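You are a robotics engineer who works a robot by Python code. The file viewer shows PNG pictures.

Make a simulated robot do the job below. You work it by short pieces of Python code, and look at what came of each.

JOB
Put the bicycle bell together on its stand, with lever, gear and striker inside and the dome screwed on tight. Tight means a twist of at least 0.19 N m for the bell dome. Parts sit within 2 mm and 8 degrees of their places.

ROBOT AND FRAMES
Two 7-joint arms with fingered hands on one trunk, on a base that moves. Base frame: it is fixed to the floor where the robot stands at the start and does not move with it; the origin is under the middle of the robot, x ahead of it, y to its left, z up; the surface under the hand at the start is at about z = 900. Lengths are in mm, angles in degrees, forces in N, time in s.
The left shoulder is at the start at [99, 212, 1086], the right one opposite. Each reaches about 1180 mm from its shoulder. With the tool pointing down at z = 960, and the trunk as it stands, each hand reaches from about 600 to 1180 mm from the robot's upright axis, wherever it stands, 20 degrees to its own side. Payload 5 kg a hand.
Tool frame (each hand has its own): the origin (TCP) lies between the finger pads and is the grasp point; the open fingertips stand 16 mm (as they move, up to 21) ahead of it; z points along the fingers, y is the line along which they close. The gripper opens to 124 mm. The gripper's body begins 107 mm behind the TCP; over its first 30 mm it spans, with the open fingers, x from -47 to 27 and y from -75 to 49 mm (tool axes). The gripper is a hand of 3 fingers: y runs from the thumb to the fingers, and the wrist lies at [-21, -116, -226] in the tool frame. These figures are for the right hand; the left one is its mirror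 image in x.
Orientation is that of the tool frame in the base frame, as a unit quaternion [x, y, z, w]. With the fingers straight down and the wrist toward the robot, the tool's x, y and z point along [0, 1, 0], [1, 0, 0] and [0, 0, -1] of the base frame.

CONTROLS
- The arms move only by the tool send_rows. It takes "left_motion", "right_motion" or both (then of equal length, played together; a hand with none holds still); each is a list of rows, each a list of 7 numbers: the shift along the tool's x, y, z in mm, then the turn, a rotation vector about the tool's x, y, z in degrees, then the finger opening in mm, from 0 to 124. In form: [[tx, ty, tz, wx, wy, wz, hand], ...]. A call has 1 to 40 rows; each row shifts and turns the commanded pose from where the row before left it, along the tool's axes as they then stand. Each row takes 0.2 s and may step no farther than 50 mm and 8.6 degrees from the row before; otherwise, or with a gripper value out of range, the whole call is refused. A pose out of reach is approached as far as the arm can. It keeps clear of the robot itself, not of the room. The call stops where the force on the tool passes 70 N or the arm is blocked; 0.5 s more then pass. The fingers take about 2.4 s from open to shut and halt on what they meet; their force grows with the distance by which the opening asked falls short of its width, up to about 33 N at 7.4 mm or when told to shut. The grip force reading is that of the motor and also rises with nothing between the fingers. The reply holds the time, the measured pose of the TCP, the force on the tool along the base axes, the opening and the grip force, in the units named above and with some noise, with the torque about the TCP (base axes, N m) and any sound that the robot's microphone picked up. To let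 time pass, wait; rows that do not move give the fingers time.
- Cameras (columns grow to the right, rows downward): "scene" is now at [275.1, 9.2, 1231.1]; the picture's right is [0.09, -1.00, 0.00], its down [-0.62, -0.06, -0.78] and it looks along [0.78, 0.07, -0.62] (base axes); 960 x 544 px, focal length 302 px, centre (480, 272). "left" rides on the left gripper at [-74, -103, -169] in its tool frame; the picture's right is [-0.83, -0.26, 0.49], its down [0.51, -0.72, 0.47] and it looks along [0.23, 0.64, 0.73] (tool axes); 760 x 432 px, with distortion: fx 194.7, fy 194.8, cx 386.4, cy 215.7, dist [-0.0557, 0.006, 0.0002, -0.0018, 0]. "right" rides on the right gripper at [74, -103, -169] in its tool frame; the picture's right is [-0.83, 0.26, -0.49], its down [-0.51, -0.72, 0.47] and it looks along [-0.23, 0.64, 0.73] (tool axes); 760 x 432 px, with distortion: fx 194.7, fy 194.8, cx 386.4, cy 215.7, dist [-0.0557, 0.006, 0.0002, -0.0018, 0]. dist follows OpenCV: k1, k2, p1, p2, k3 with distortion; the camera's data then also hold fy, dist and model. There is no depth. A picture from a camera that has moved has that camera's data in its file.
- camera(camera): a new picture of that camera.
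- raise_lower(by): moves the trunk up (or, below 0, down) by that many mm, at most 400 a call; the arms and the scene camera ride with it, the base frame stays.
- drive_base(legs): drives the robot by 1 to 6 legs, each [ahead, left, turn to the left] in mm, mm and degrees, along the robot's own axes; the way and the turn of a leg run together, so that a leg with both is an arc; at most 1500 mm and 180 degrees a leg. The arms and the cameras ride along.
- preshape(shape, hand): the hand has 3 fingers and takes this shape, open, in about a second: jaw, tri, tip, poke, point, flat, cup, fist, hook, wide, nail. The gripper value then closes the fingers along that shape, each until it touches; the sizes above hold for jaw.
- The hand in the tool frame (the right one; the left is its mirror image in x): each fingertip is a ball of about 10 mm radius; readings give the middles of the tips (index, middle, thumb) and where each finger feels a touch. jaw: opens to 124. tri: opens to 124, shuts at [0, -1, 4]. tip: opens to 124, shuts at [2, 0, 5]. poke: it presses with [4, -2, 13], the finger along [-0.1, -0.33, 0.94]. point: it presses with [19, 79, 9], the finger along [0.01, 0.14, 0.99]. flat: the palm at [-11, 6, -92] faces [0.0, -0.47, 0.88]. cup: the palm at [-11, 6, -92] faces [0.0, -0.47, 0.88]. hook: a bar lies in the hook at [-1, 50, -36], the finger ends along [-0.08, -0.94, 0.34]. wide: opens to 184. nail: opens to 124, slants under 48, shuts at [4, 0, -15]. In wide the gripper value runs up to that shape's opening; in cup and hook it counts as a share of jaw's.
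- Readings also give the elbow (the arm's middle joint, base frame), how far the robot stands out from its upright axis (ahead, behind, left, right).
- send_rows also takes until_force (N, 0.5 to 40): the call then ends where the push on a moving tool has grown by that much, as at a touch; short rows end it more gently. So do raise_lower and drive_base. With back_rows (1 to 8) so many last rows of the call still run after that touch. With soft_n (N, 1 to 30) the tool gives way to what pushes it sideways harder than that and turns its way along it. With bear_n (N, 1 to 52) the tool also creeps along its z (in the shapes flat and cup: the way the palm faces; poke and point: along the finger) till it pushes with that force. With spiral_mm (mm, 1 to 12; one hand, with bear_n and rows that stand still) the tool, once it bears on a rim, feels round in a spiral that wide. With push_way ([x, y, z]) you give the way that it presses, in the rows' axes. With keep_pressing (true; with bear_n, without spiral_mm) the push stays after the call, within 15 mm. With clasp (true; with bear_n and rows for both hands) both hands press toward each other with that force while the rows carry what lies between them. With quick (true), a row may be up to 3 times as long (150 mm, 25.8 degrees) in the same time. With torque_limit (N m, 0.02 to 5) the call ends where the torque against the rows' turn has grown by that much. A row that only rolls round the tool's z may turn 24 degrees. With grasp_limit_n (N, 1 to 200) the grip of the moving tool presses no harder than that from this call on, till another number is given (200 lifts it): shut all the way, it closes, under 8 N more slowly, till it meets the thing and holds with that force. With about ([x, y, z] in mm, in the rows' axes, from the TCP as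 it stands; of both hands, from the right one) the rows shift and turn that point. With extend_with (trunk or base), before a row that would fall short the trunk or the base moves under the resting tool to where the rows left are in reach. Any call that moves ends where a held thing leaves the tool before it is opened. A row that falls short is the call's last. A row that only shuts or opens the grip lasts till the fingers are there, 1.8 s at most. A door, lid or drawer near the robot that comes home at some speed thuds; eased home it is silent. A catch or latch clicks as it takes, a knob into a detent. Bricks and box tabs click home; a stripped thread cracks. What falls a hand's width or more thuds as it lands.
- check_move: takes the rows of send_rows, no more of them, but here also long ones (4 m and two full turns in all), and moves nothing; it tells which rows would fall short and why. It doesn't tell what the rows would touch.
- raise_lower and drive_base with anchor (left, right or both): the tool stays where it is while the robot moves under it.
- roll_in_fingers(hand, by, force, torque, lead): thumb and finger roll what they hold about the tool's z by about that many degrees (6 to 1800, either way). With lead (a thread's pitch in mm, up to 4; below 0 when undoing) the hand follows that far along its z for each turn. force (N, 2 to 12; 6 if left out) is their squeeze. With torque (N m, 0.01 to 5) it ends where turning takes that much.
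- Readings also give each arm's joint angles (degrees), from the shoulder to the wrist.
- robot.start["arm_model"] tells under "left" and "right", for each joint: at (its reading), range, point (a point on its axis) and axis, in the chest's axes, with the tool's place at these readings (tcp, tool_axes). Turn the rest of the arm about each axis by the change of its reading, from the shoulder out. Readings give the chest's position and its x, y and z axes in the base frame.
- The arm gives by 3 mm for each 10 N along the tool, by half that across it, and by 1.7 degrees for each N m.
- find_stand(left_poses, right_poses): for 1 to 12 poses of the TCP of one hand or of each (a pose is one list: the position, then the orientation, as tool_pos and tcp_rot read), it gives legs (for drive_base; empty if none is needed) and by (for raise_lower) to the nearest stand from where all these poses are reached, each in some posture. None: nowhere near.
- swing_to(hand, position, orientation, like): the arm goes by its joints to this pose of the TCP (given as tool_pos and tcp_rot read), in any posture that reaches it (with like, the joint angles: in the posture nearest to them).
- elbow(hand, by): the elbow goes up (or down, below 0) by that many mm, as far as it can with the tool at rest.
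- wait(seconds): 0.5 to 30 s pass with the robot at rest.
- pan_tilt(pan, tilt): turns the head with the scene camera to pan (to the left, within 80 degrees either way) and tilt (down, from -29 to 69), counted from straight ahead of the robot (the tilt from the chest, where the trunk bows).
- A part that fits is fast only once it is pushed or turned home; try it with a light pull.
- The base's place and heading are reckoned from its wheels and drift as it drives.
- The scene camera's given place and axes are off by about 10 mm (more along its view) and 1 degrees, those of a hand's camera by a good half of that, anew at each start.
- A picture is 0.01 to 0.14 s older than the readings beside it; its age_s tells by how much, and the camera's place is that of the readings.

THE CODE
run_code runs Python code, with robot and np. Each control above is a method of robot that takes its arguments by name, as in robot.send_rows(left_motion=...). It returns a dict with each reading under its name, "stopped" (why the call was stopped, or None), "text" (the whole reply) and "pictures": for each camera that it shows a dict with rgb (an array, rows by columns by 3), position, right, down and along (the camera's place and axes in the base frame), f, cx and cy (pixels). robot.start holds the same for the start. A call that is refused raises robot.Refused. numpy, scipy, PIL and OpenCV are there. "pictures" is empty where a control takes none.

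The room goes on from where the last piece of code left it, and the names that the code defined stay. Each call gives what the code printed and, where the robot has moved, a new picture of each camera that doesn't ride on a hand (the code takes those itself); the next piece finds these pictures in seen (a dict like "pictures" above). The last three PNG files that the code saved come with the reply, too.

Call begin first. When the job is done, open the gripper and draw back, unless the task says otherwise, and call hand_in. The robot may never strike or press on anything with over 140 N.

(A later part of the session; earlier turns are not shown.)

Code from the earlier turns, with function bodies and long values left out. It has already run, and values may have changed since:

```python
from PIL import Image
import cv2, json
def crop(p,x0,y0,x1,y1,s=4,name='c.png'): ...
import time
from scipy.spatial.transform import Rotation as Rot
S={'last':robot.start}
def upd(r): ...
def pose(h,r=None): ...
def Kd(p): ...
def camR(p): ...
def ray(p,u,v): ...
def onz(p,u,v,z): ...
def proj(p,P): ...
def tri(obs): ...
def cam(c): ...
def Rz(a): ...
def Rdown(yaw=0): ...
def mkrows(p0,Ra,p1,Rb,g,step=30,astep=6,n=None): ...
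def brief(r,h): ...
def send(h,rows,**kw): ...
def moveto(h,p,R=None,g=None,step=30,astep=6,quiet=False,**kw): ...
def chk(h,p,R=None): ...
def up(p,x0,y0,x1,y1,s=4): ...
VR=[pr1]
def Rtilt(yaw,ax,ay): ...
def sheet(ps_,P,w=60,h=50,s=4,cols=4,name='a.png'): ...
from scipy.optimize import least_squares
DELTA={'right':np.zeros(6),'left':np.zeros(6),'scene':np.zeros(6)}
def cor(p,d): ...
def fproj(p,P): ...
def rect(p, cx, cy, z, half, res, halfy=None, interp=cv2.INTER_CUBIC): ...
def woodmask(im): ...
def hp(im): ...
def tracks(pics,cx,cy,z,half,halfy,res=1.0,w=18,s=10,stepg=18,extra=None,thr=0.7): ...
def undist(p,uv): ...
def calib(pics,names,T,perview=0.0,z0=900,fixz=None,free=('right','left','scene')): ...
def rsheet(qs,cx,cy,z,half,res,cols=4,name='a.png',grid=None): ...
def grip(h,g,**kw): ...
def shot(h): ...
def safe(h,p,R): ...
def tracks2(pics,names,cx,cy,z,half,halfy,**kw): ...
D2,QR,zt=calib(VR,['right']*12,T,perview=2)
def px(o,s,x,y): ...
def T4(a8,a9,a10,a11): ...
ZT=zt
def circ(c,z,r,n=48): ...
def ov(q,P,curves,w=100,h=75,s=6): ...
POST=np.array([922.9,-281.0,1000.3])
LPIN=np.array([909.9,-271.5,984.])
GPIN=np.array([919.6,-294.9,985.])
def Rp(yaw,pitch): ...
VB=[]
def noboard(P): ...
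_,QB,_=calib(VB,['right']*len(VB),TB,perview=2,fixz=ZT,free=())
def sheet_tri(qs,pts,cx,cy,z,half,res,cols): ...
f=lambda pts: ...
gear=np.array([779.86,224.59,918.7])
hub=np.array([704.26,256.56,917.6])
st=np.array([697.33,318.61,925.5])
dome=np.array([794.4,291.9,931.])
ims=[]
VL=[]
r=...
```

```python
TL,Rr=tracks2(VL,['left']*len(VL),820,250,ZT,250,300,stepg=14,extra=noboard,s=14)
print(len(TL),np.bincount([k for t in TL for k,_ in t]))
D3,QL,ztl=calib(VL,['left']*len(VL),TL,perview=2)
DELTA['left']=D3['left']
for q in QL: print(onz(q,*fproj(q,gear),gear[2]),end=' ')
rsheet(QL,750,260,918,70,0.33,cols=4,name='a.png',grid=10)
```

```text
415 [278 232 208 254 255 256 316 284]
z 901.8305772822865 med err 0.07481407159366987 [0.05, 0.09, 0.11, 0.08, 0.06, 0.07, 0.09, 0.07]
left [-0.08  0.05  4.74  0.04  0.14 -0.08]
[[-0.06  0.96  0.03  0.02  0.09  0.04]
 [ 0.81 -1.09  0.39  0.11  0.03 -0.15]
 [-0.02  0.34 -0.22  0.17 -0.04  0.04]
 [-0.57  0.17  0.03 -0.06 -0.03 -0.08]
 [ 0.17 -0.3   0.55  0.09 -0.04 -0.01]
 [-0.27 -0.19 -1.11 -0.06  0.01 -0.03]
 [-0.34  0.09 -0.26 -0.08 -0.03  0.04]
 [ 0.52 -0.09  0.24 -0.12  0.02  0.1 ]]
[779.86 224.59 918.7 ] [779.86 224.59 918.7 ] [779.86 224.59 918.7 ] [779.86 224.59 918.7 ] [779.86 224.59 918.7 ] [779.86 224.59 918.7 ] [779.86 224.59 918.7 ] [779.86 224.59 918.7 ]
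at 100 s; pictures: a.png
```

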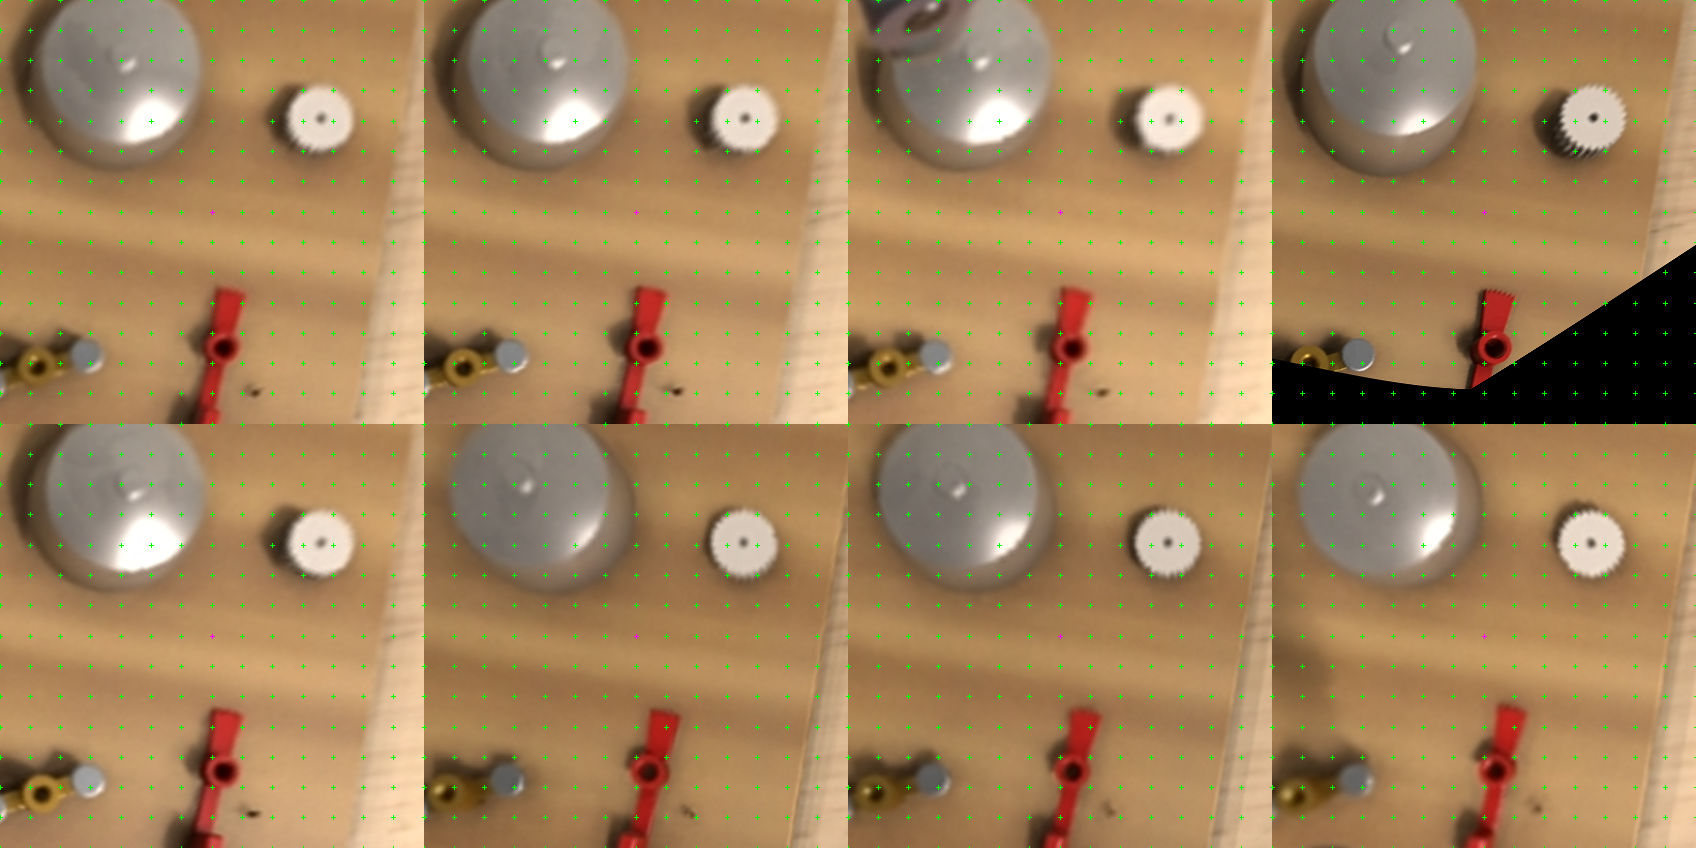

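```python
MC=(900,70,330,460)  # cx,cy,half,halfy
def obst(P):
    x,y=P[...,0],P[...,1]
    m=noboard(P)
    m&=(x>660-(y+393)*0.1335+8)&(y>-393+(x-660)*0.12+8)
    return m
def mosaic(qs):
    acc=0;W=0
    for q in qs:
        im,ok,P=rect(q,MC[0],MC[1],ZT,MC[2],1.0,MC[3])
        m=cv2.erode((woodmask(im)&ok&obst(P)).astype(np.uint8),np.ones((17,17),np.uint8))
        uv=fproj(q,P); a=np.gradient(uv,axis=0);b=np.gradient(uv,axis=1)
        det=np.abs(a[...,0]*b[...,1]-a[...,1]*b[...,0])
        w=cv2.GaussianBlur(m.astype(np.float32),(0,0),3)*m*np.minimum(det,1.5)**2
        acc=acc+hp(im)*w;W=W+w
    return (acc/np.maximum(W,1e-6)).astype(np.float32),W>0.01,P
MH,MM,MP=mosaic(QR+QB)
def register(p,name=None,w=18,s=8,verbose=True,excl=None):
    name=name or p['name']; q0=cor(p,DELTA[name]); q=q0
    for it in range(2):
        im,ok,P=rect(q,MC[0],MC[1],ZT,MC[2],1.0,MC[3]); H=hp(im)
        m=woodmask(im)&ok&MM
        m=cv2.erode(m.astype(np.uint8),np.ones((2*w+9,2*w+9),np.uint8))
        X=[];U=[]
        for i in range(w+s,H.shape[0]-w-s,14):
            for j in range(w+s,H.shape[1]-w-s,14):
                if not m[i,j] or np.linalg.norm(P[i,j]-q['position'])>(520 if name!='scene' else 900): continue
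                t=MH[i-w:i+w+1,j-w:j+w+1]
                gy,gx=np.gradient(t); ev=np.linalg.eigvalsh([[np.sum(gx*gx),np.sum(gx*gy)],[np.sum(gx*gy),np.sum(gy*gy)]])
                if ev[0]/ev[1]<0.15: continue
                c=cv2.matchTemplate(H[i-w-s:i+w+s+1,j-w-s:j+w+s+1],t,cv2.TM_CCOEFF_NORMED)
                a,b=np.unravel_index(c.argmax(),c.shape)
                if c[a,b]<0.65 or min(a,b)==0 or max(a,b)==2*s: continue
                k=c[a-1:a+2,b-1:b+2]
                g=np.array([(k[2,1]-k[0,1])/2,(k[1,2]-k[1,0])/2]);o=(k[2,2]+k[0,0]-k[2,0]-k[0,2])/4
                d=-np.linalg.solve([[k[2,1]+k[0,1]-2*k[1,1],o],[o,k[1,2]+k[1,0]-2*k[1,1]]],g)
                if np.abs(d).max()>1: continue
                X.append(P[i,j]);U.append(fproj(q,P[i,j]-np.array([a-s+d[0],b-s+d[1],0])))
        if len(X)<6: print('register: too few',len(X)); return q0
        X=np.array(X);U=np.array(U)
        f=lambda x:np.concatenate([(fproj(cor(q0,x),X)-U).ravel(),0.3*x/np.array([1,1,1,.15,.15,.15])])
        so=least_squares(f,np.zeros(6),loss='soft_l1',f_scale=0.2); q=cor(q0,so.x)
    if verbose: print('reg',name,len(X),'err %.2f'%np.median(np.linalg.norm(so.fun[:-6].reshape(-1,2),axis=1)),'shift',q['position']-q0['position'],so.x[3:])
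    return q
QL=[register(p) for p in VL]
MH,MM,MP=mosaic(QR+QB+QL)
Image.fromarray(np.clip(MH*900+128,0,255).astype(np.uint8)*MM).save('a.png')
rsheet([QL[1],QL[6],QL[7],QB[1],QB[3],QB[5]],695,258,922,38,0.125,cols=3,name='b.png',grid=5)
```

```text
reg left 248 err 0.26 shift [-0.71  0.73  1.95] [-0.11  0.1   0.16]
reg left 275 err 0.60 shift [ 0.67 -2.97  2.74] [-0.37  0.05 -0.18]
reg left 225 err 0.41 shift [ 0.1  -0.27  1.96] [ 0.01 -0.03 -0.1 ]
reg left 249 err 0.26 shift [-1.83  2.61  0.47] [ 0.17  0.09 -0.05]
reg left 256 err 0.48 shift [ 0.09 -0.86  0.92] [ 0.   -0.22 -0.16]
reg left 305 err 0.28 shift [-3.55  2.76  2.75] [0.41 0.48 0.04]
reg left 356 err 0.35 shift [-2.99  3.03  2.15] [0.13 0.48 0.19]
reg left 281 err 0.25 shift [-1.38  0.84  1.03] [0.   0.27 0.23]
at 100 s; pictures: a.png, b.png
```

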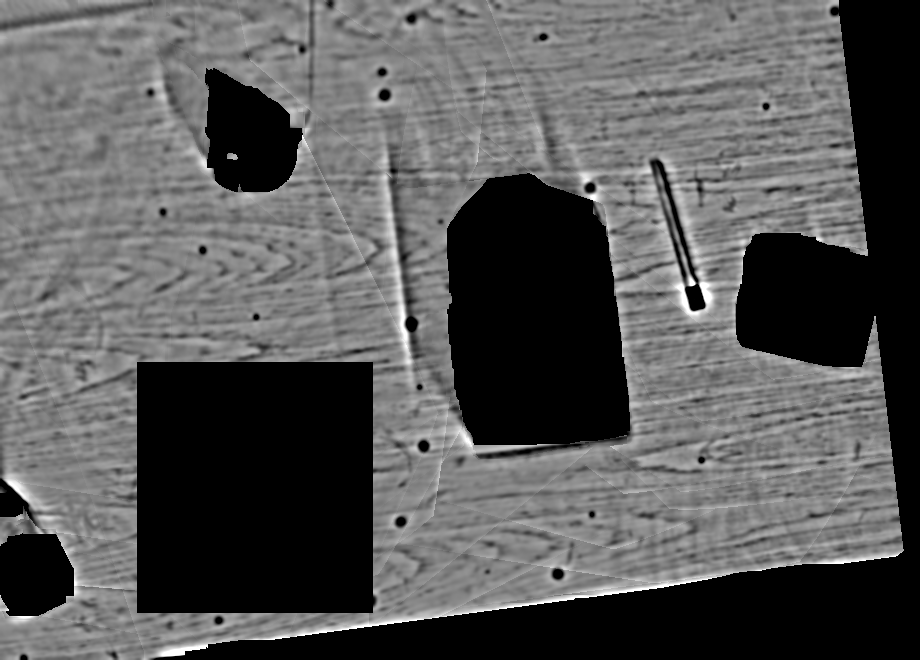

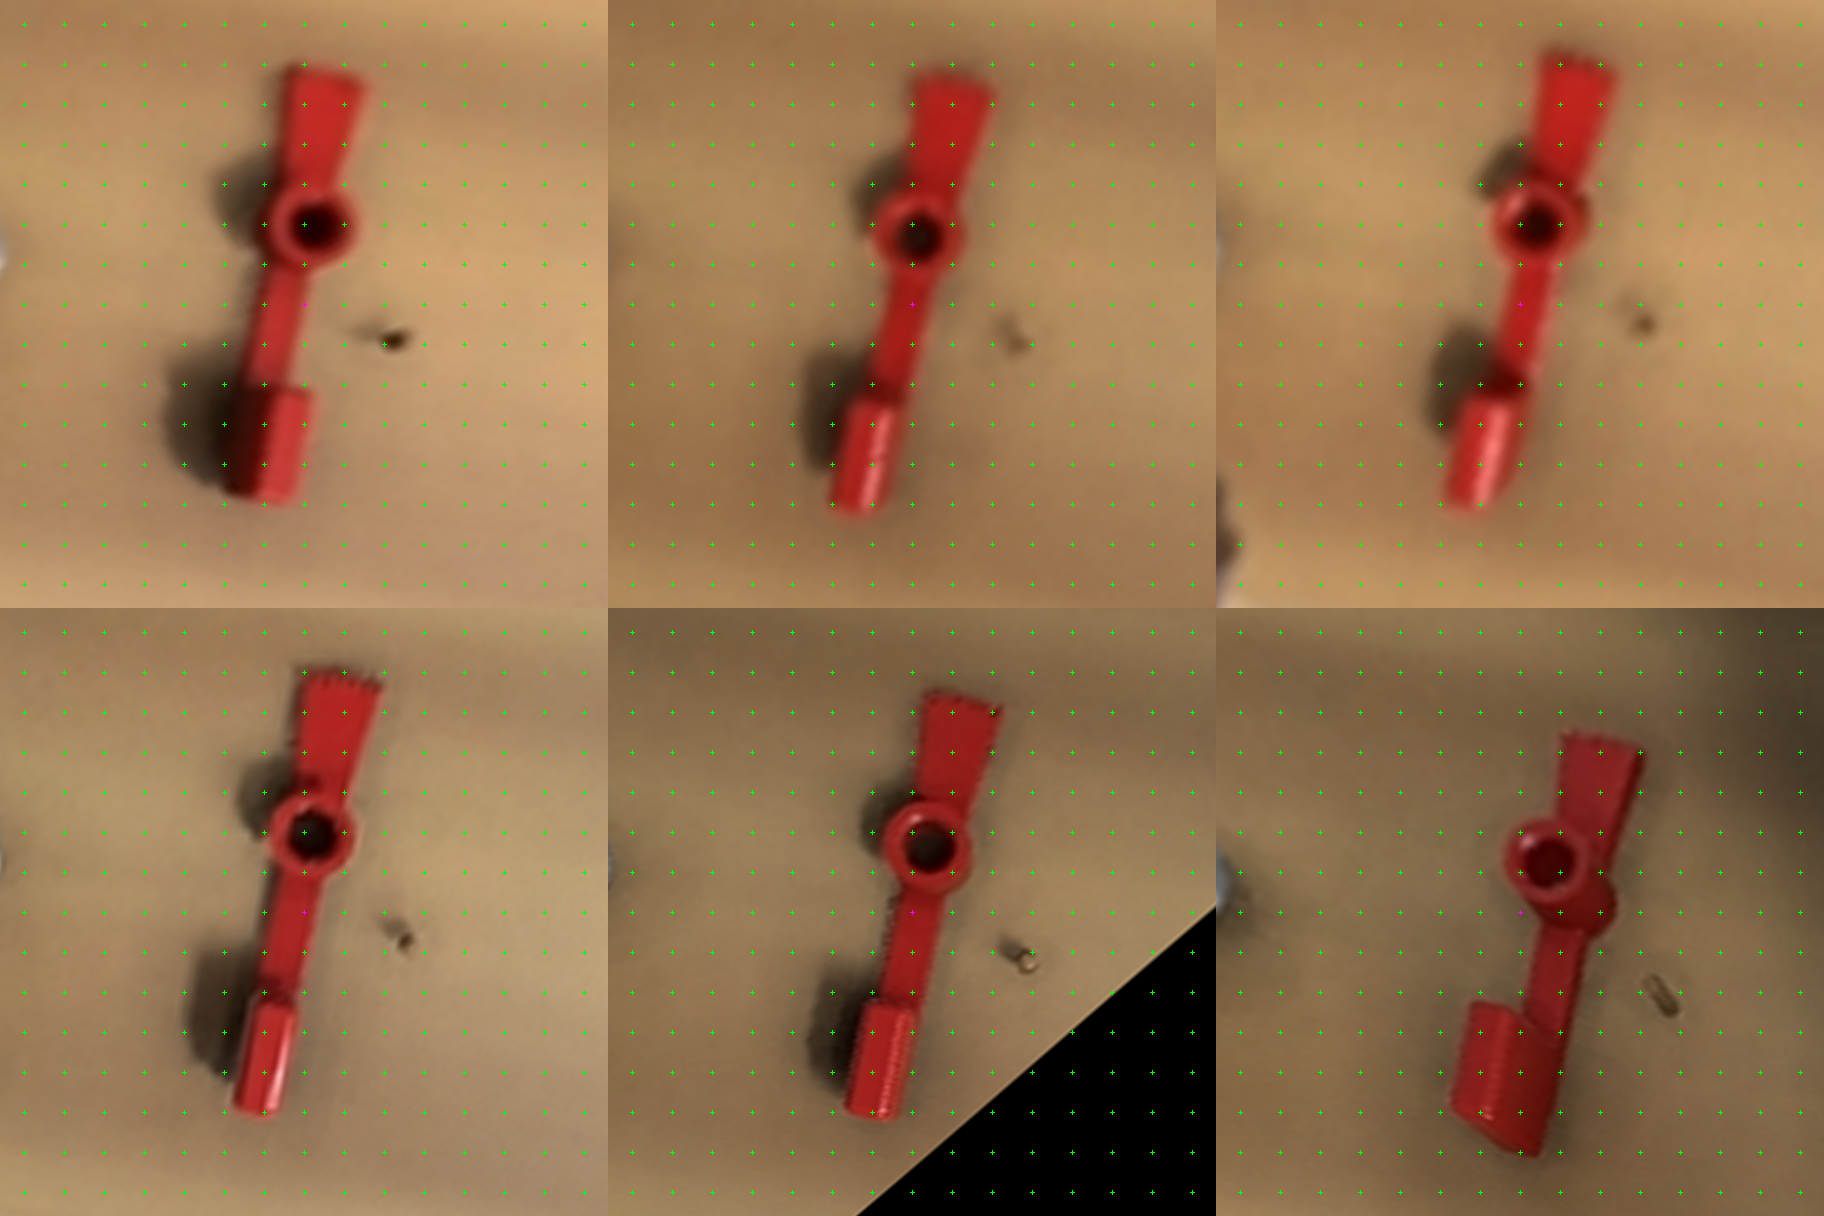

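```python
def obst(P):
    x,y=P[...,0],P[...,1]
    m=noboard(P)
    m&=(x>660-(y+393)*0.1335+15)&(y>-393+(x-660)*0.12+15)&(x<1200-np.maximum(y,0)*0.13)
    m&=~((x>905)&(x<1080)&(y<-115)&(y>-185))   # small brush
    m&=~((x>765)&(x<1060)&(y>-110)&(y<90))     # bin
    m&=~((y>440)&(x<800))
    return m
ALL=VR+VB+VL; names=['right']*(len(VR)+len(VB))+['left']*len(VL)
t0=time.time()
TA,Rr=tracks2(ALL,names,MC[0],MC[1],ZT,MC[2],MC[3],stepg=14,extra=obst,s=9,w=15)
# drop far observations
TA2=[]
for t in TA:
    X=onz(cor(ALL[t[0][0]],DELTA[names[t[0][0]]]),*t[0][1],ZT)
    t=[o for o in t if np.linalg.norm(ALL[o[0]]['position']-X)<560]
    if len(t)>=2: TA2.append(t)
print(len(TA2),np.bincount([k for t in TA2 for k,_ in t]))
DA,QA,zA=calib(ALL,names,TA2,perview=2)
print(time.time()-t0)
```

```text
690 [106 118 133 173  80  72  93 144  82  84  74  44 128 170 115 231 263 234
 303 262 304 298 263 359 437 298]
z 900.3675746054587 med err 0.09282732777197472 [0.08, 0.08, 0.06, 0.08, 0.09, 0.07, 0.08, 0.1, 0.06, 0.05, 0.08, 0.1, 0.15, 0.12, 0.11, 0.1, 0.12, 0.11, 0.07, 0.09, 0.11, 0.13, 0.09, 0.09, 0.09, 0.09]
left [-0.23  0.2   3.21  0.03  0.14 -0.05]
right [ 4.78 -3.46  2.17  0.02 -0.55  0.19]
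[[-0.42 -0.25  0.29 -0.05 -0.02 -0.05]
 [ 0.41  1.2   0.15  0.02  0.03  0.07]
 [ 1.34  0.35 -0.81  0.08 -0.06 -0.05]
 [-0.24 -0.12 -0.6   0.08 -0.01  0.03]
 [ 0.23 -0.23  0.85  0.1  -0.09 -0.05]
 [ 0.64  0.25  0.11 -0.01 -0.05 -0.13]
 [ 0.13 -0.11  0.   -0.06 -0.05  0.01]
 [-1.35 -0.01 -0.32  0.05  0.09  0.  ]
 [-0.44 -0.24 -0.15  0.04 -0.03  0.  ]
 [-0.34 -0.29 -0.13  0.07 -0.06  0.  ]
 [-0.27 -0.16 -0.    0.06 -0.05 -0.02]
 [ 0.24 -0.34 -0.24  0.04 -0.02  0.05]
 [-0.05  0.71  0.54 -0.02  0.01 -0.07]
 [ 0.86  0.98  0.08 -0.11  0.04  0.09]
 [ 0.46 -0.06  0.34  0.    0.07  0.07]
 [-0.17 -0.51  0.26 -0.14  0.06  0.04]
 [-1.11 -0.08  0.05 -0.11  0.16  0.  ]
 [ 0.05  0.05 -0.47 -0.15  0.04 -0.01]
 [-0.53  1.12 -0.18  0.04  0.11  0.03]
 [ 1.44 -1.47  0.34  0.05 -0.02 -0.13]
 [ 0.37  0.1  -0.23  0.2   0.    0.01]
 [-0.59  0.19  0.37 -0.07 -0.03 -0.07]
 [ 0.21 -0.48  0.58  0.08 -0.08  0.  ]
 [-0.13 -0.13 -1.3  -0.03  0.05 -0.03]
 [-0.55  0.32 -0.17 -0.08  0.01  0.05]
 [ 0.32 -0.03  0.1  -0.14 -0.02  0.14]]
42.03179097175598
at 100 s; pictures: none, as the robot has not moved
```

```python
DELTA.update(DA); ZT=zA
QRo,QBo=QR,QB
QR=QA[:12];QB=QA[12:18];QL=QA[18:]
def retri(X,old,new,ks):
    Y,e=tri([(new[k],)+tuple(fproj(old[k],X)) for k in ks]); print(Y,np.abs(e).max().round(2)); return Y
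POST,LPIN,GPIN=[retri(X,QRo,QR,(8,9,10,11)) for X in (POST,LPIN,GPIN)]
gear,hub,st,dome=[retri(X,QBo,QB,range(6)) for X in (gear,hub,st,dome)]
def mosaic(qs):
    acc=0;W=0
    for q in qs:
        im,ok,P=rect(q,MC[0],MC[1],ZT,MC[2],1.0,MC[3])
        m=cv2.erode((woodmask(im)&ok).astype(np.uint8),np.ones((17,17),np.uint8))*obst(P)*(np.linalg.norm(P-q['position'],axis=-1)<560)
        uv=fproj(q,P); a=np.gradient(uv,axis=0);b=np.gradient(uv,axis=1)
        det=np.abs(a[...,0]*b[...,1]-a[...,1]*b[...,0])
        w=cv2.GaussianBlur(m.astype(np.float32),(0,0),3)*m*np.minimum(det,1.0)**2
        acc=acc+hp(im)*w;W=W+w
    return (acc/np.maximum(W,1e-6)).astype(np.float32),W>0.005,P
MH,MM,MP=mosaic(QA)
for k in (1,11,16,19,25):
    q=register(ALL[k],names[k],w=15); print('   vs BA',q['position']-QA[k]['position'])
Image.fromarray(np.clip(MH*900+128,0,255).astype(np.uint8)*MM).save('a.png')
rsheet([QL[1],QL[6],QL[7],QB[1],QB[3],QB[5]],695,258,921,38,0.125,cols=3,name='b.png',grid=5)
```

```text
[ 922.26 -281.03  999.95] 0.86
[ 909.17 -271.51  983.59] 1.49
[ 918.95 -295.01  984.61] 0.9
[780.32 223.61 917.81] 0.19
[704.43 255.58 916.98] 0.61
[697.43 317.67 924.94] 0.4
[794.78 291.07 930.18] 0.13
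reg right 148 err 0.08 shift [-0.82 -0.99 -0.54] [0.04 0.04 0.08]
   vs BA [-0.17 -0.01 -0.06]
reg right 66 err 0.13 shift [-0.06 -0.27  0.35] [ 0.05 -0.06  0.07]
   vs BA [ 0.15 -0.29 -0.08]
reg right 262 err 0.12 shift [-0.34  0.82 -0.46] [-0.1   0.14 -0.01]
   vs BA [-0.09 -0.11  0.1 ]
reg left 292 err 0.12 shift [-0.18 -2.05 -0.23] [ 0.05 -0.02 -0.12]
   vs BA [-0.02  0.01  0.03]
reg left 327 err 0.07 shift [ 0.23 -0.11 -0.1 ] [-0.14 -0.03  0.15]
   vs BA [-0.02 -0.05  0.12]
at 100 s; pictures: a.png, b.png
```

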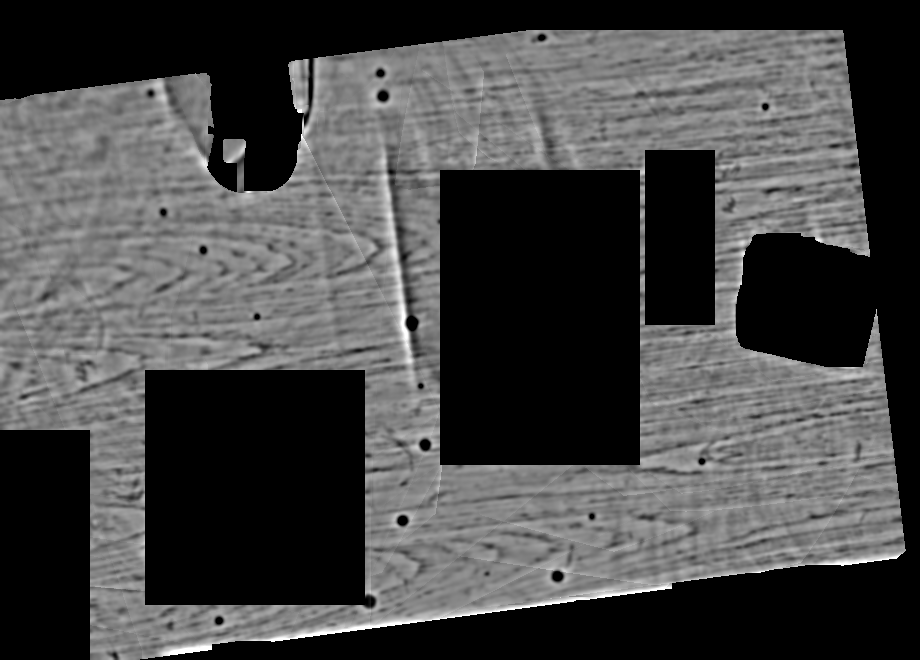

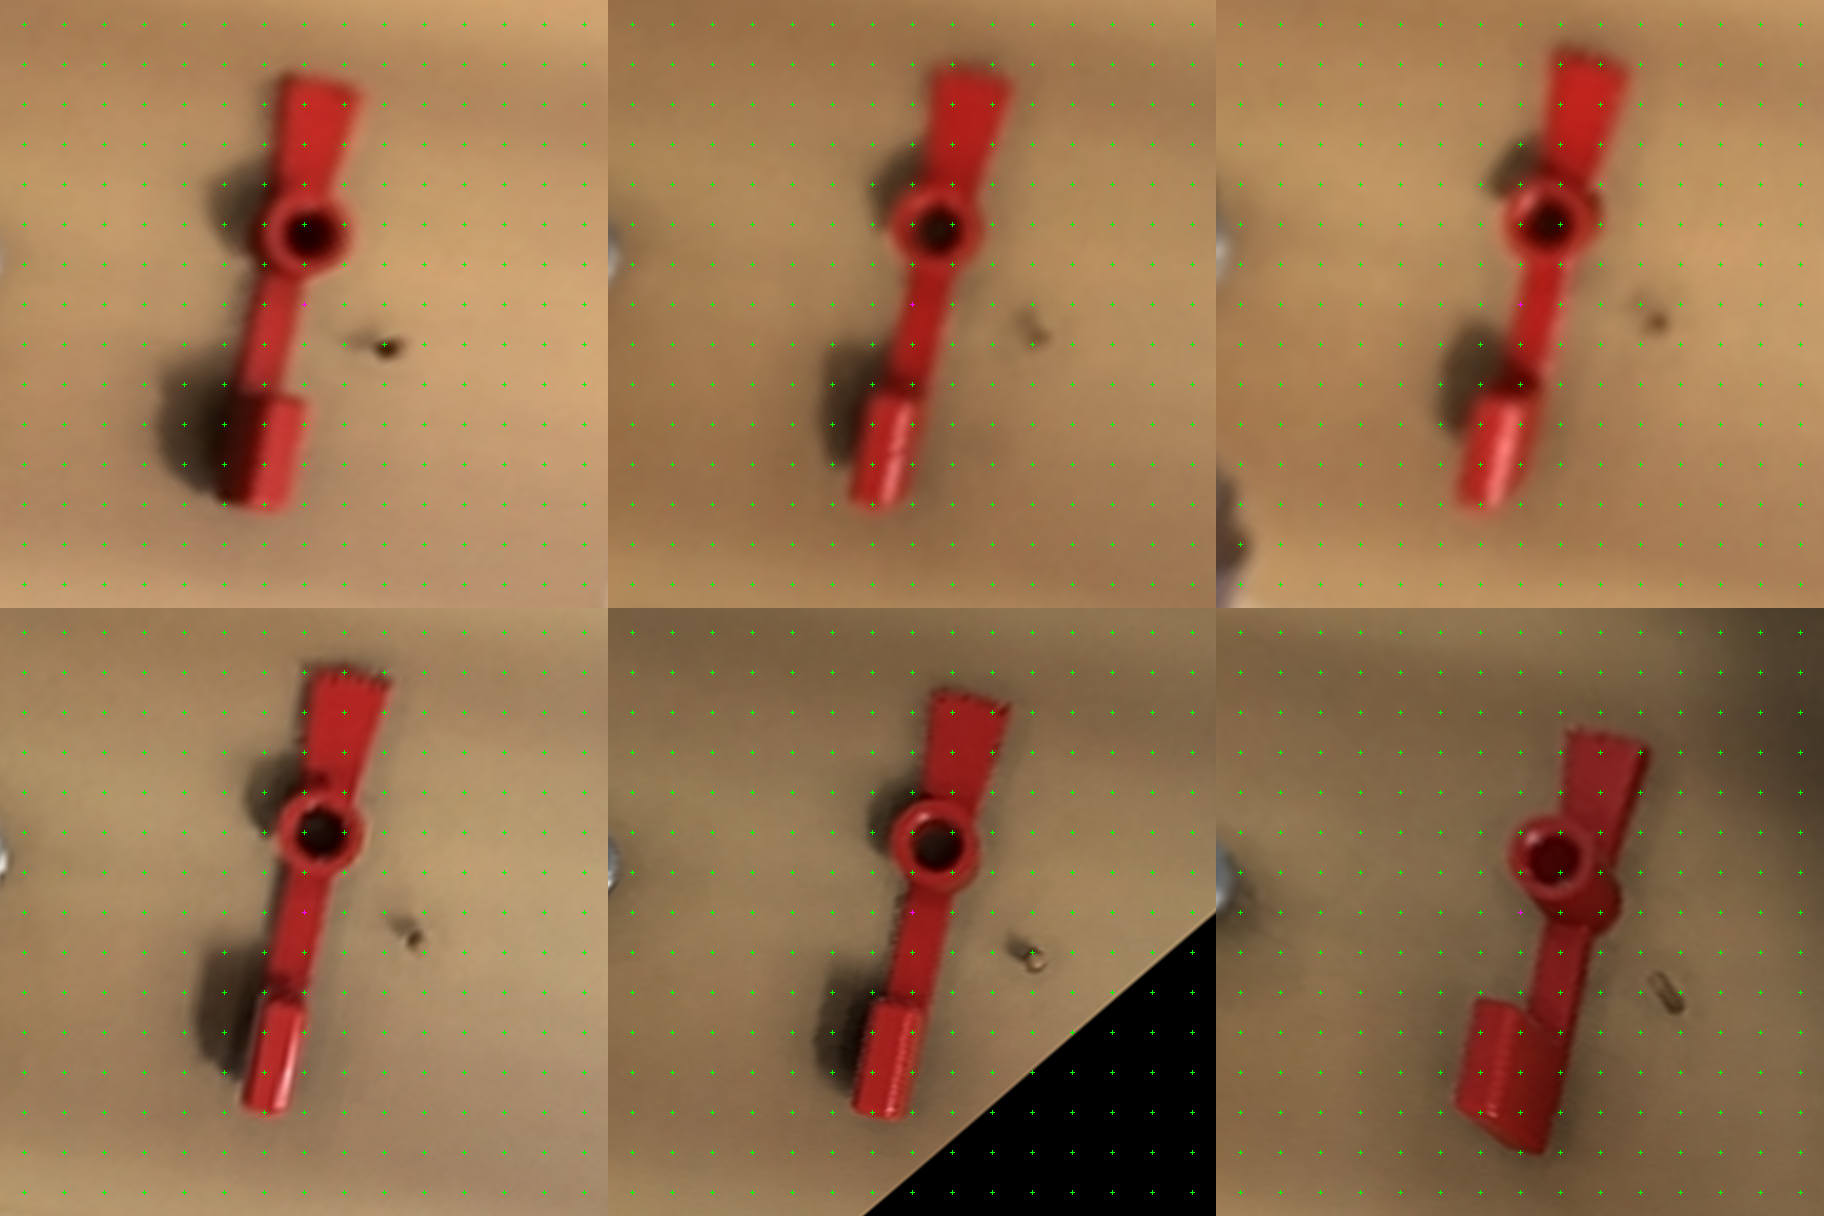

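```python
FLOOR=975.6
moveto('right',[950,-560,1060],Rp(10,45))
moveto('left',[720,280,1080],Rdown(40))
r=moveto('left',[800,50,1120],Rdown(22.5)); print(r['left_elbow'])
if safe('left',[899,-246,1080],Rdown(22.5)):
    r=moveto('left',[899,-246,1080],Rdown(22.5),step=25); print(r['left_elbow'],r['left_joint angles'])
pr_=shot('right'); up(pr_,0,0,760,432,2).save('a.png')
```

```text
right pos [ 950.5 -560.3 1059.8] yaw 9.9 z [ 0.7   0.12 -0.71] F [0.5, -0.3, -0.9] T [-0.02, -0.03, 0.01] w 22.1 gf 0.0 stop None
left pos [ 722.6  280.1 1080.5] yaw 40.2 z [-0.  0. -1.] F [-0.2, -0.4, 0.2] T [-0.01, 0.03, 0.01] w 19.8 gf 0.0 stop None
left pos [ 797.8   50.5 1119. ] yaw 22.4 z [ 0.   -0.01 -1.  ] F [-1.0, 0.1, 0.0] T [-0.03, -0.03, -0.03] w 19.8 gf 0.1 stop None
[482.2, 417.8, 1287.7]
left pos [ 898.4 -245.8 1079.5] yaw 22.4 z [ 0.    0.01 -1.  ] F [-0.8, -0.5, 0.5] T [0.0, 0.0, 0.0] w 19.8 gf 0.0 stop None
[536.6, 88.7, 1238.9] [145.9, -10.4, -93.7, 49.2, 72.5, -91.5, 79.7]
at 110 s; pictures: scene, a.png
```

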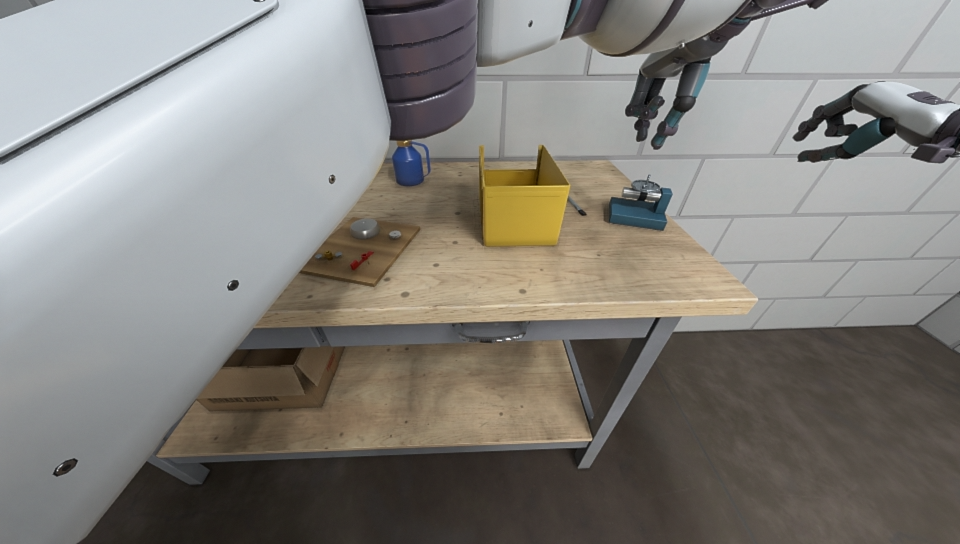

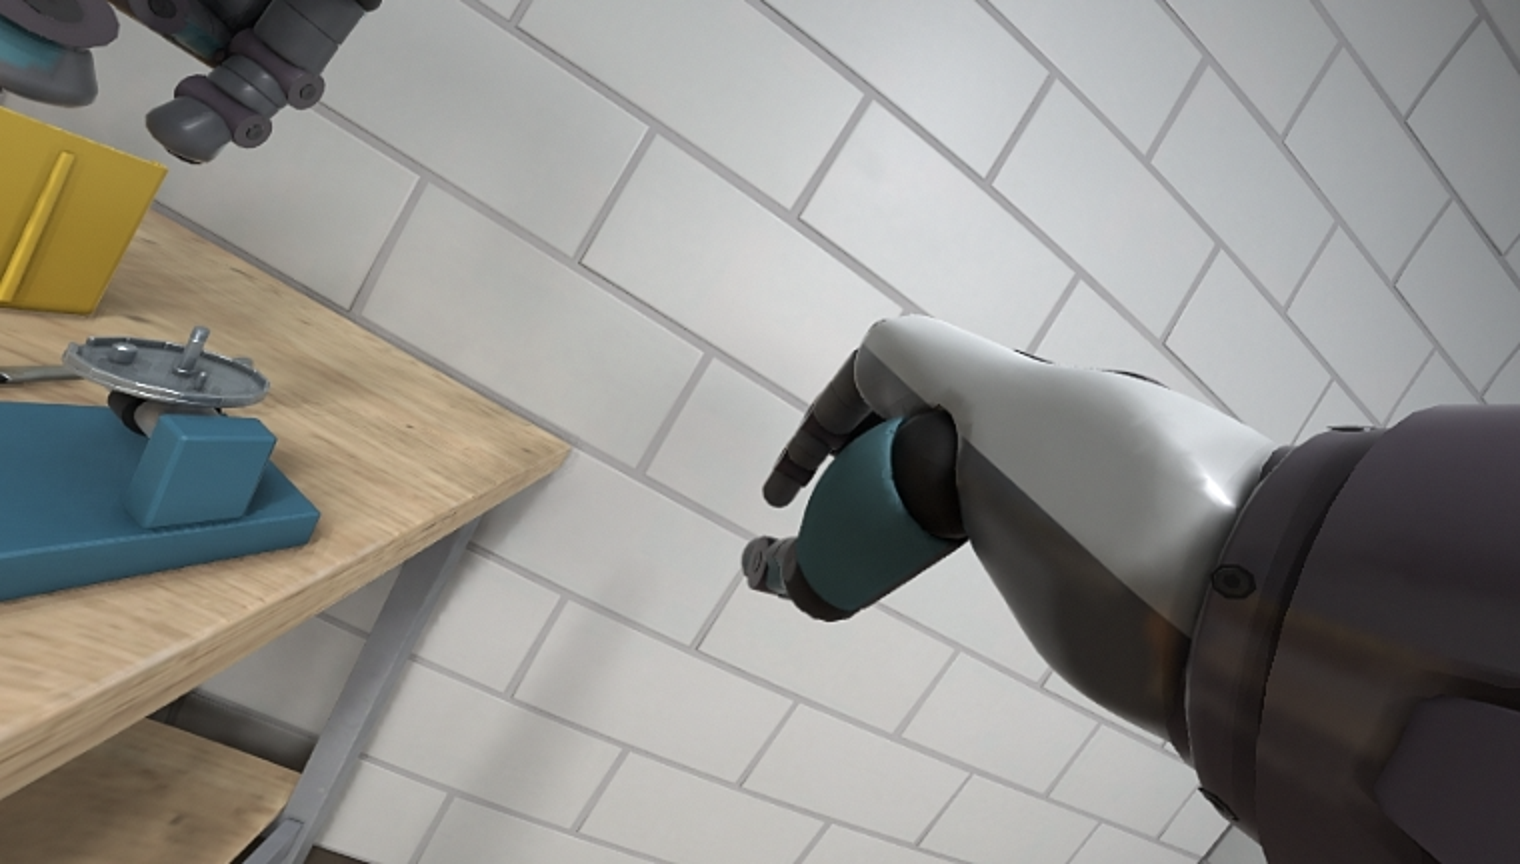

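```python
CAMT={'right':np.array([74,-103,-169.]),'left':np.array([-74,-103,-169.])}
def campose(h,c,yaw,pitch):
    R=Rp(yaw,pitch); return np.array(c,float)-R@CAMT[h],R
def look(q,P,half=30,res=0.1,halfv=None,curves=(),grid=None):
    # upright virtual view centred on P, res mm/px at P
    P=np.array(P,float);halfv=halfv or half
    a=P-q['position'];a/=np.linalg.norm(a); r_=np.cross(a,[0,0,1.]);r_/=np.linalg.norm(r_);d=np.cross(a,r_)
    m=int(2*half/res);n=int(2*halfv/res)
    U=(np.arange(m)+.5)*res-half;V=(np.arange(n)+.5)*res-halfv
    X=P+U[None,:,None]*r_+V[:,None,None]*d
    uv=fproj(q,X).astype(np.float32)
    im=cv2.remap(q['rgb'],uv[...,0],uv[...,1],cv2.INTER_CUBIC)
    D_=np.linalg.norm(P-q['position'])
    for c in curves:
        W=np.array(c)-q['position'];s=D_/(W@a)
        pts=np.stack([((W@r_)*s+half)/res-.5,((W@d)*s+halfv)/res-.5],1)
        cv2.polylines(im,[np.round(pts*16).astype(np.int32)],False,(0,255,0),1,cv2.LINE_AA,4)
    def back(x,y): return tuple(fproj(q,P+((x+.5)*res-half)*r_+((y+.5)*res-halfv)*d))
    return im,back
def save(ims,name,cols=None):
    ims=[i[0] if isinstance(i,tuple) else i for i in ims]; cols=cols or len(ims)
    while len(ims)%cols: ims.append(np.zeros_like(ims[0]))
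    Image.fromarray(np.vstack([np.hstack(ims[i:i+cols]) for i in range(0,len(ims),cols)])).save(name)
MOUNT={}
for h,p in (('left',VL[-1]),('right',VB[-1])):
    A=[];B=[]
    for p in [p for p in ALL if p.get('name')==h]:
        tp,tR=p['tool']; A.append(tR.T@(p['position']-tp)); B.append(tR.T@camR(p))
    c=np.mean(A,0);Rm=Rot.from_matrix(B).mean().as_matrix(); print(h,c,np.std(A,0))
    MOUNT[h]=(c+Rm@DELTA[h][:3],Rm@Rot.from_rotvec(np.radians(DELTA[h][3:])).as_matrix())
def toolof(q,h):
    c,Rm=MOUNT[h]; R=camR(q)@Rm.T; return q['position']-R@c,R
p1,R1=campose('right',[935,-430,1060],50,45); p2,R2=campose('right',[950,-370,1035],68,45); print(p1,p2)
if safe('right',p1,R1):
    r=moveto('right',p1,R1,step=20,astep=5)
    if safe('right',p2,R2): r=moveto('right',p2,R2,step=15,astep=4); print(r['right_elbow'])
moveto('left',[899,-246,1040],Rdown(22.5),step=15)
pr_=shot('right'); up(pr_,0,0,760,432,2).save('a.png')
qr=register(pr_,w=15); ql=register(shot('left'),w=15); print(toolof(ql,'left')[0],pose('left')[0])
```

```text
left [ -73.62 -102.72 -168.63] [1.04 1.1  0.51]
right [  73.76 -102.97 -168.92] [0.67 0.64 0.62]
[1115.32 -330.23 1013.33] [1090.66 -219.39  988.33]
NOT OK [1115.32 -330.23 1013.33] right hand would fall short: row 7 (row 7: the arm is stretched; short by 13.0 mm and 2.0 degrees; the last pose is in reach with the trunk moved by -50.0 mm; with extend_with the robot looks for a place from which the rows are in reach)
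right fingertips at the last pose, as now bent (base frame): [[1124.0, -316.0, 1024.0], [1097.0, -372.0, 1051.0], [1107.0, -340.0, 997.0]]
left pos [ 899.9 -245.9 1041.1] yaw 22.4 z [ 0.    0.01 -1.  ] F [-0.6, -0.5, 0.8] T [0.03, -0.04, 0.0] w 19.8 gf 0.1 stop None
reg right 23 err 0.05 shift [0.42 0.2  0.21] [0.04 0.03 0.05]
reg left 126 err 0.09 shift [ 0.58 -0.24  0.17] [-0.16 -0.16 -0.07]
[ 900.17 -245.69 1041.26] [ 900.4 -245.8 1040.9]
at 112 s; pictures: scene, a.png
```

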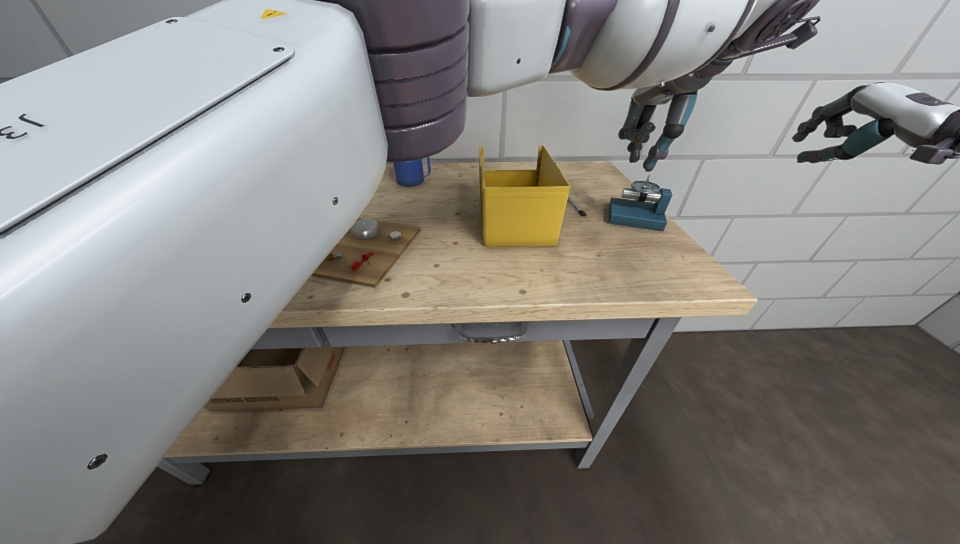

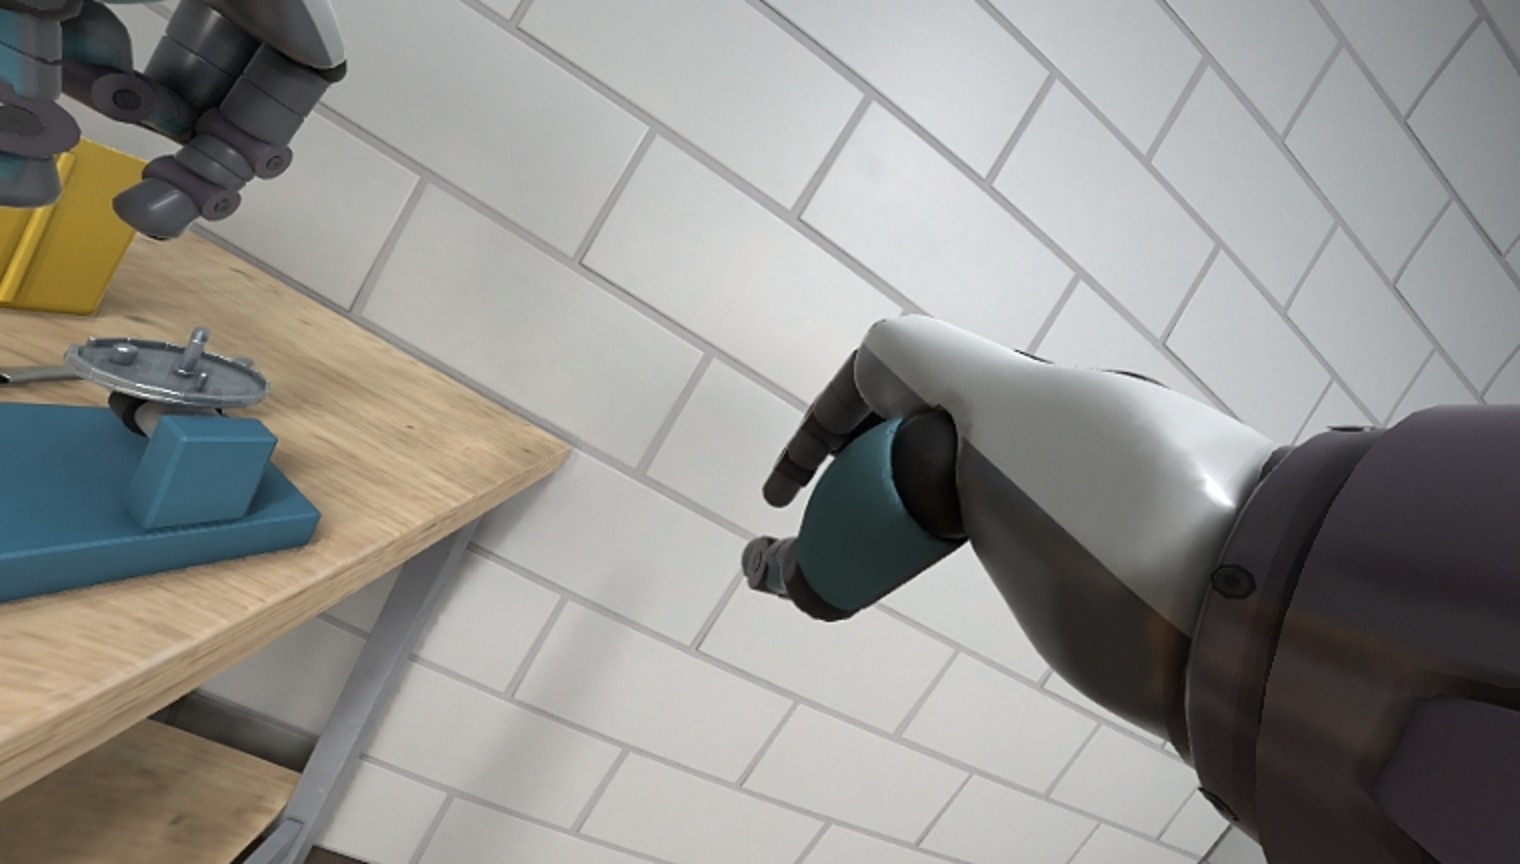

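```python
for p,q,n in zip(ALL,QA,names):
    if 'tool' in p:
        tp,tR=toolof(q,n); print(n,tp-p['tool'][0],np.degrees(Rot.from_matrix(tR@p['tool'][1].T).as_rotvec()),' cam:',q['position']-cor(p,DELTA[n])['position'])
for c,y in (([900,-390,1035],45),([900,-380,1035],55),([915,-375,1035],50),([880,-380,1035],40),([930,-370,1030],55)):
    p2,R2=campose('right',c,y,45); print(c,y,p2,safe('right',p2,R2))
```

```text
right [-0.2   0.71  0.48] [-0.15 -0.04 -0.  ]  cam: [-0.04  0.52  0.01]
right [ 0.14 -0.43 -0.92] [-0.15 -0.06 -0.  ]  cam: [0.04 0.46 0.07]
right [ 0.11 -0.2   0.76] [0.16 0.02 0.12]  cam: [ 0.06  0.3  -0.03]
right [1.06 0.19 0.61] [0.07 0.11 0.24]  cam: [-0.21  0.02  0.43]
right [ 0.5   0.4  -0.81] [0.1  0.07 0.05]  cam: [ 0.29 -0.37 -0.76]
right [-0.69 -1.31 -0.92] [-0.07 -0.04  0.  ]  cam: [ 0.86 -0.97 -0.11]
right [ 0.18 -0.12  0.21] [-0.03  0.06 -0.13]  cam: [0.5  0.28 0.01]
right [-0.51 -0.89  0.14] [-0.16 -0.07 -0.22]  cam: [0.24 0.53 0.14]
right [-0.32  0.25 -0.54] [ 0.04  0.04 -0.17]  cam: [-0.25  0.93 -0.56]
right [-0.53 -0.45  0.58] [ 0.01  0.02 -0.13]  cam: [-0.43 -0.18  0.09]
left [-0.19 -1.2  -0.31] [-0.09 -0.09  0.  ]  cam: [-0.79  0.96 -0.14]
left [-0.09  0.37  0.36] [ 0.02 -0.14  0.02]  cam: [-0.16 -2.07 -0.26]
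left [ 1.07 -0.52 -0.02] [-0.03 -0.03  0.05]  cam: [-0.43  0.12 -0.06]
left [0.55 0.17 0.02] [-0.01  0.13 -0.18]  cam: [0.26 0.68 0.06]
left [-1.25 -0.59 -1.05] [ 0.03 -0.07 -0.02]  cam: [ 0.66 -0.37 -0.19]
left [-0.06 -0.48  0.8 ] [-0.03  0.03 -0.06]  cam: [-0.57 -0.74  0.91]
left [-0.05 -0.53  0.04] [-0.08  0.01  0.09]  cam: [-0.55  0.27  0.25]
left [0.19 0.69 0.75] [-0.04  0.11  0.07]  cam: [ 0.25 -0.05 -0.21]
[900, -390, 1035] 45 [1088.33 -306.33  988.33] True
[900, -380, 1035] 55 [1070.93 -264.89  988.33] True
[915, -375, 1035] 50 [1095.32 -275.23  988.33] True
[880, -380, 1035] 40 [1074.9  -313.06  988.33] True
[930, -370, 1030] 55 [1100.93 -254.89  983.33] True
at 112 s; pictures: scene
```

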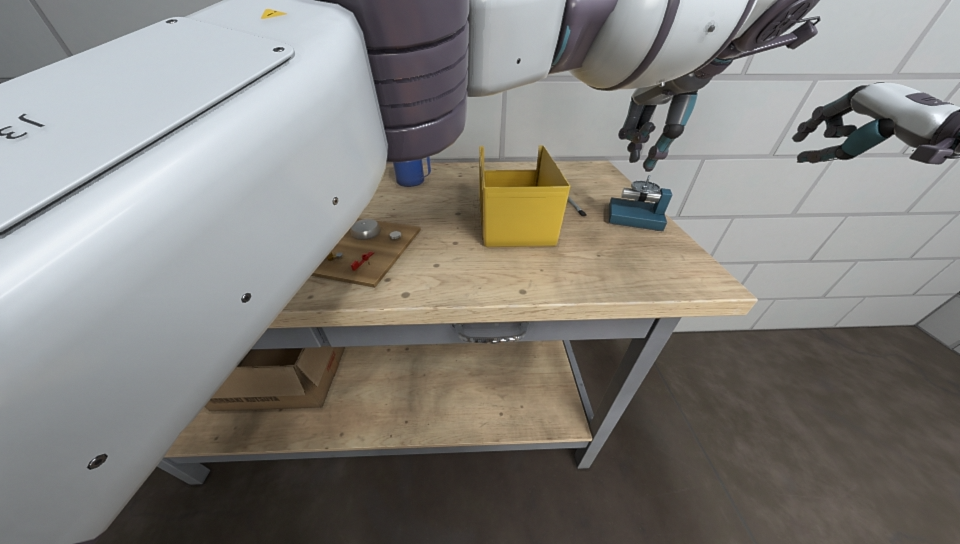

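```python
OBS=campose('right',[915,-378,1032],52,45)
r=moveto('right',*OBS,step=15,astep=4); print(r['right_elbow'],r['right_joint angles'])
pr_=shot('right'); up(pr_,0,0,760,432,2).save('a.png')
qr=register(pr_,w=15)
def tipcurves(h,tp=None,tR=None,rad=10):
    if tp is None: tp,tR=pose(h)
    cs=[]
    for t in np.array(S['last'][h+'_fingertips'])[[0,2]]:
        a=np.linspace(0,2*np.pi,40); cs.append(tp+(t+rad*np.stack([0*a,np.cos(a),np.sin(a)],1))@tR.T)
    cs.append(tp+np.array([[0,-30,0],[0,30,0]])@tR.T); cs.append(tp+np.array([[0,0,-10],[0,0,10]])@tR.T)
    return cs
ims=[look(qr,pose('left')[0],40,0.14,curves=tipcurves('left'))]
r=grip('left',6); print(r['left_fingertips'],r['left_grip_width']); p=shot('right'); ims.append(look(dict(qr,rgb=p['rgb']),pose('left')[0],40,0.14,curves=tipcurves('left')))
r=upd(robot.preshape(shape='nail',hand='left')); print(r['left_fingertips'],r['left_grip_width'])
for g in (34,22,12,4):
    r=grip('left',g); p=shot('right'); print(g,S['last']['left_fingertips'],S['last']['left_grip_width']); ims.append(look(dict(qr,rgb=p['rgb']),pose('left')[0],40,0.14,curves=tipcurves('left')))
save(ims,'b.png',3)
```

```text
right pos [1092.9 -271.9  985.1] yaw 52.0 z [ 0.44  0.56 -0.7 ] F [-0.6, -0.3, -0.5] T [0.0, -0.02, 0.02] w 22.1 gf 0.0 stop None
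[523.5, -413.1, 1001.5] [111.2, 27.4, -37.5, 33.6, 118.3, -59.9, -72.3]
reg right 123 err 0.14 shift [ 0.92 -0.38 -0.38] [0.06 0.   0.02]
[[-3.9, 6.7, 4.4], [13.8, -4.3, -60.4], [-0.1, -7.8, 1.9]] 5.5
[[-0.8, 68.7, 4.4], [12.6, -3.4, -56.8], [0.2, -70.9, 3.5]] 120.2
34 [[-4.0, 25.9, -14.8], [12.6, -3.4, -56.8], [-3.0, -27.8, -16.5]] 33.2
22 [[-5.3, 20.4, -14.6], [12.7, -3.5, -57.0], [-2.8, -20.8, -16.6]] 20.9
12 [[-4.6, 16.2, -15.0], [12.7, -3.5, -57.0], [-3.1, -17.6, -16.0]] 11.1
4 [[-5.7, 11.8, -13.6], [13.0, -3.7, -57.0], [-3.1, -12.4, -17.6]] 3.8
at 129 s; pictures: scene, a.png, b.png
```

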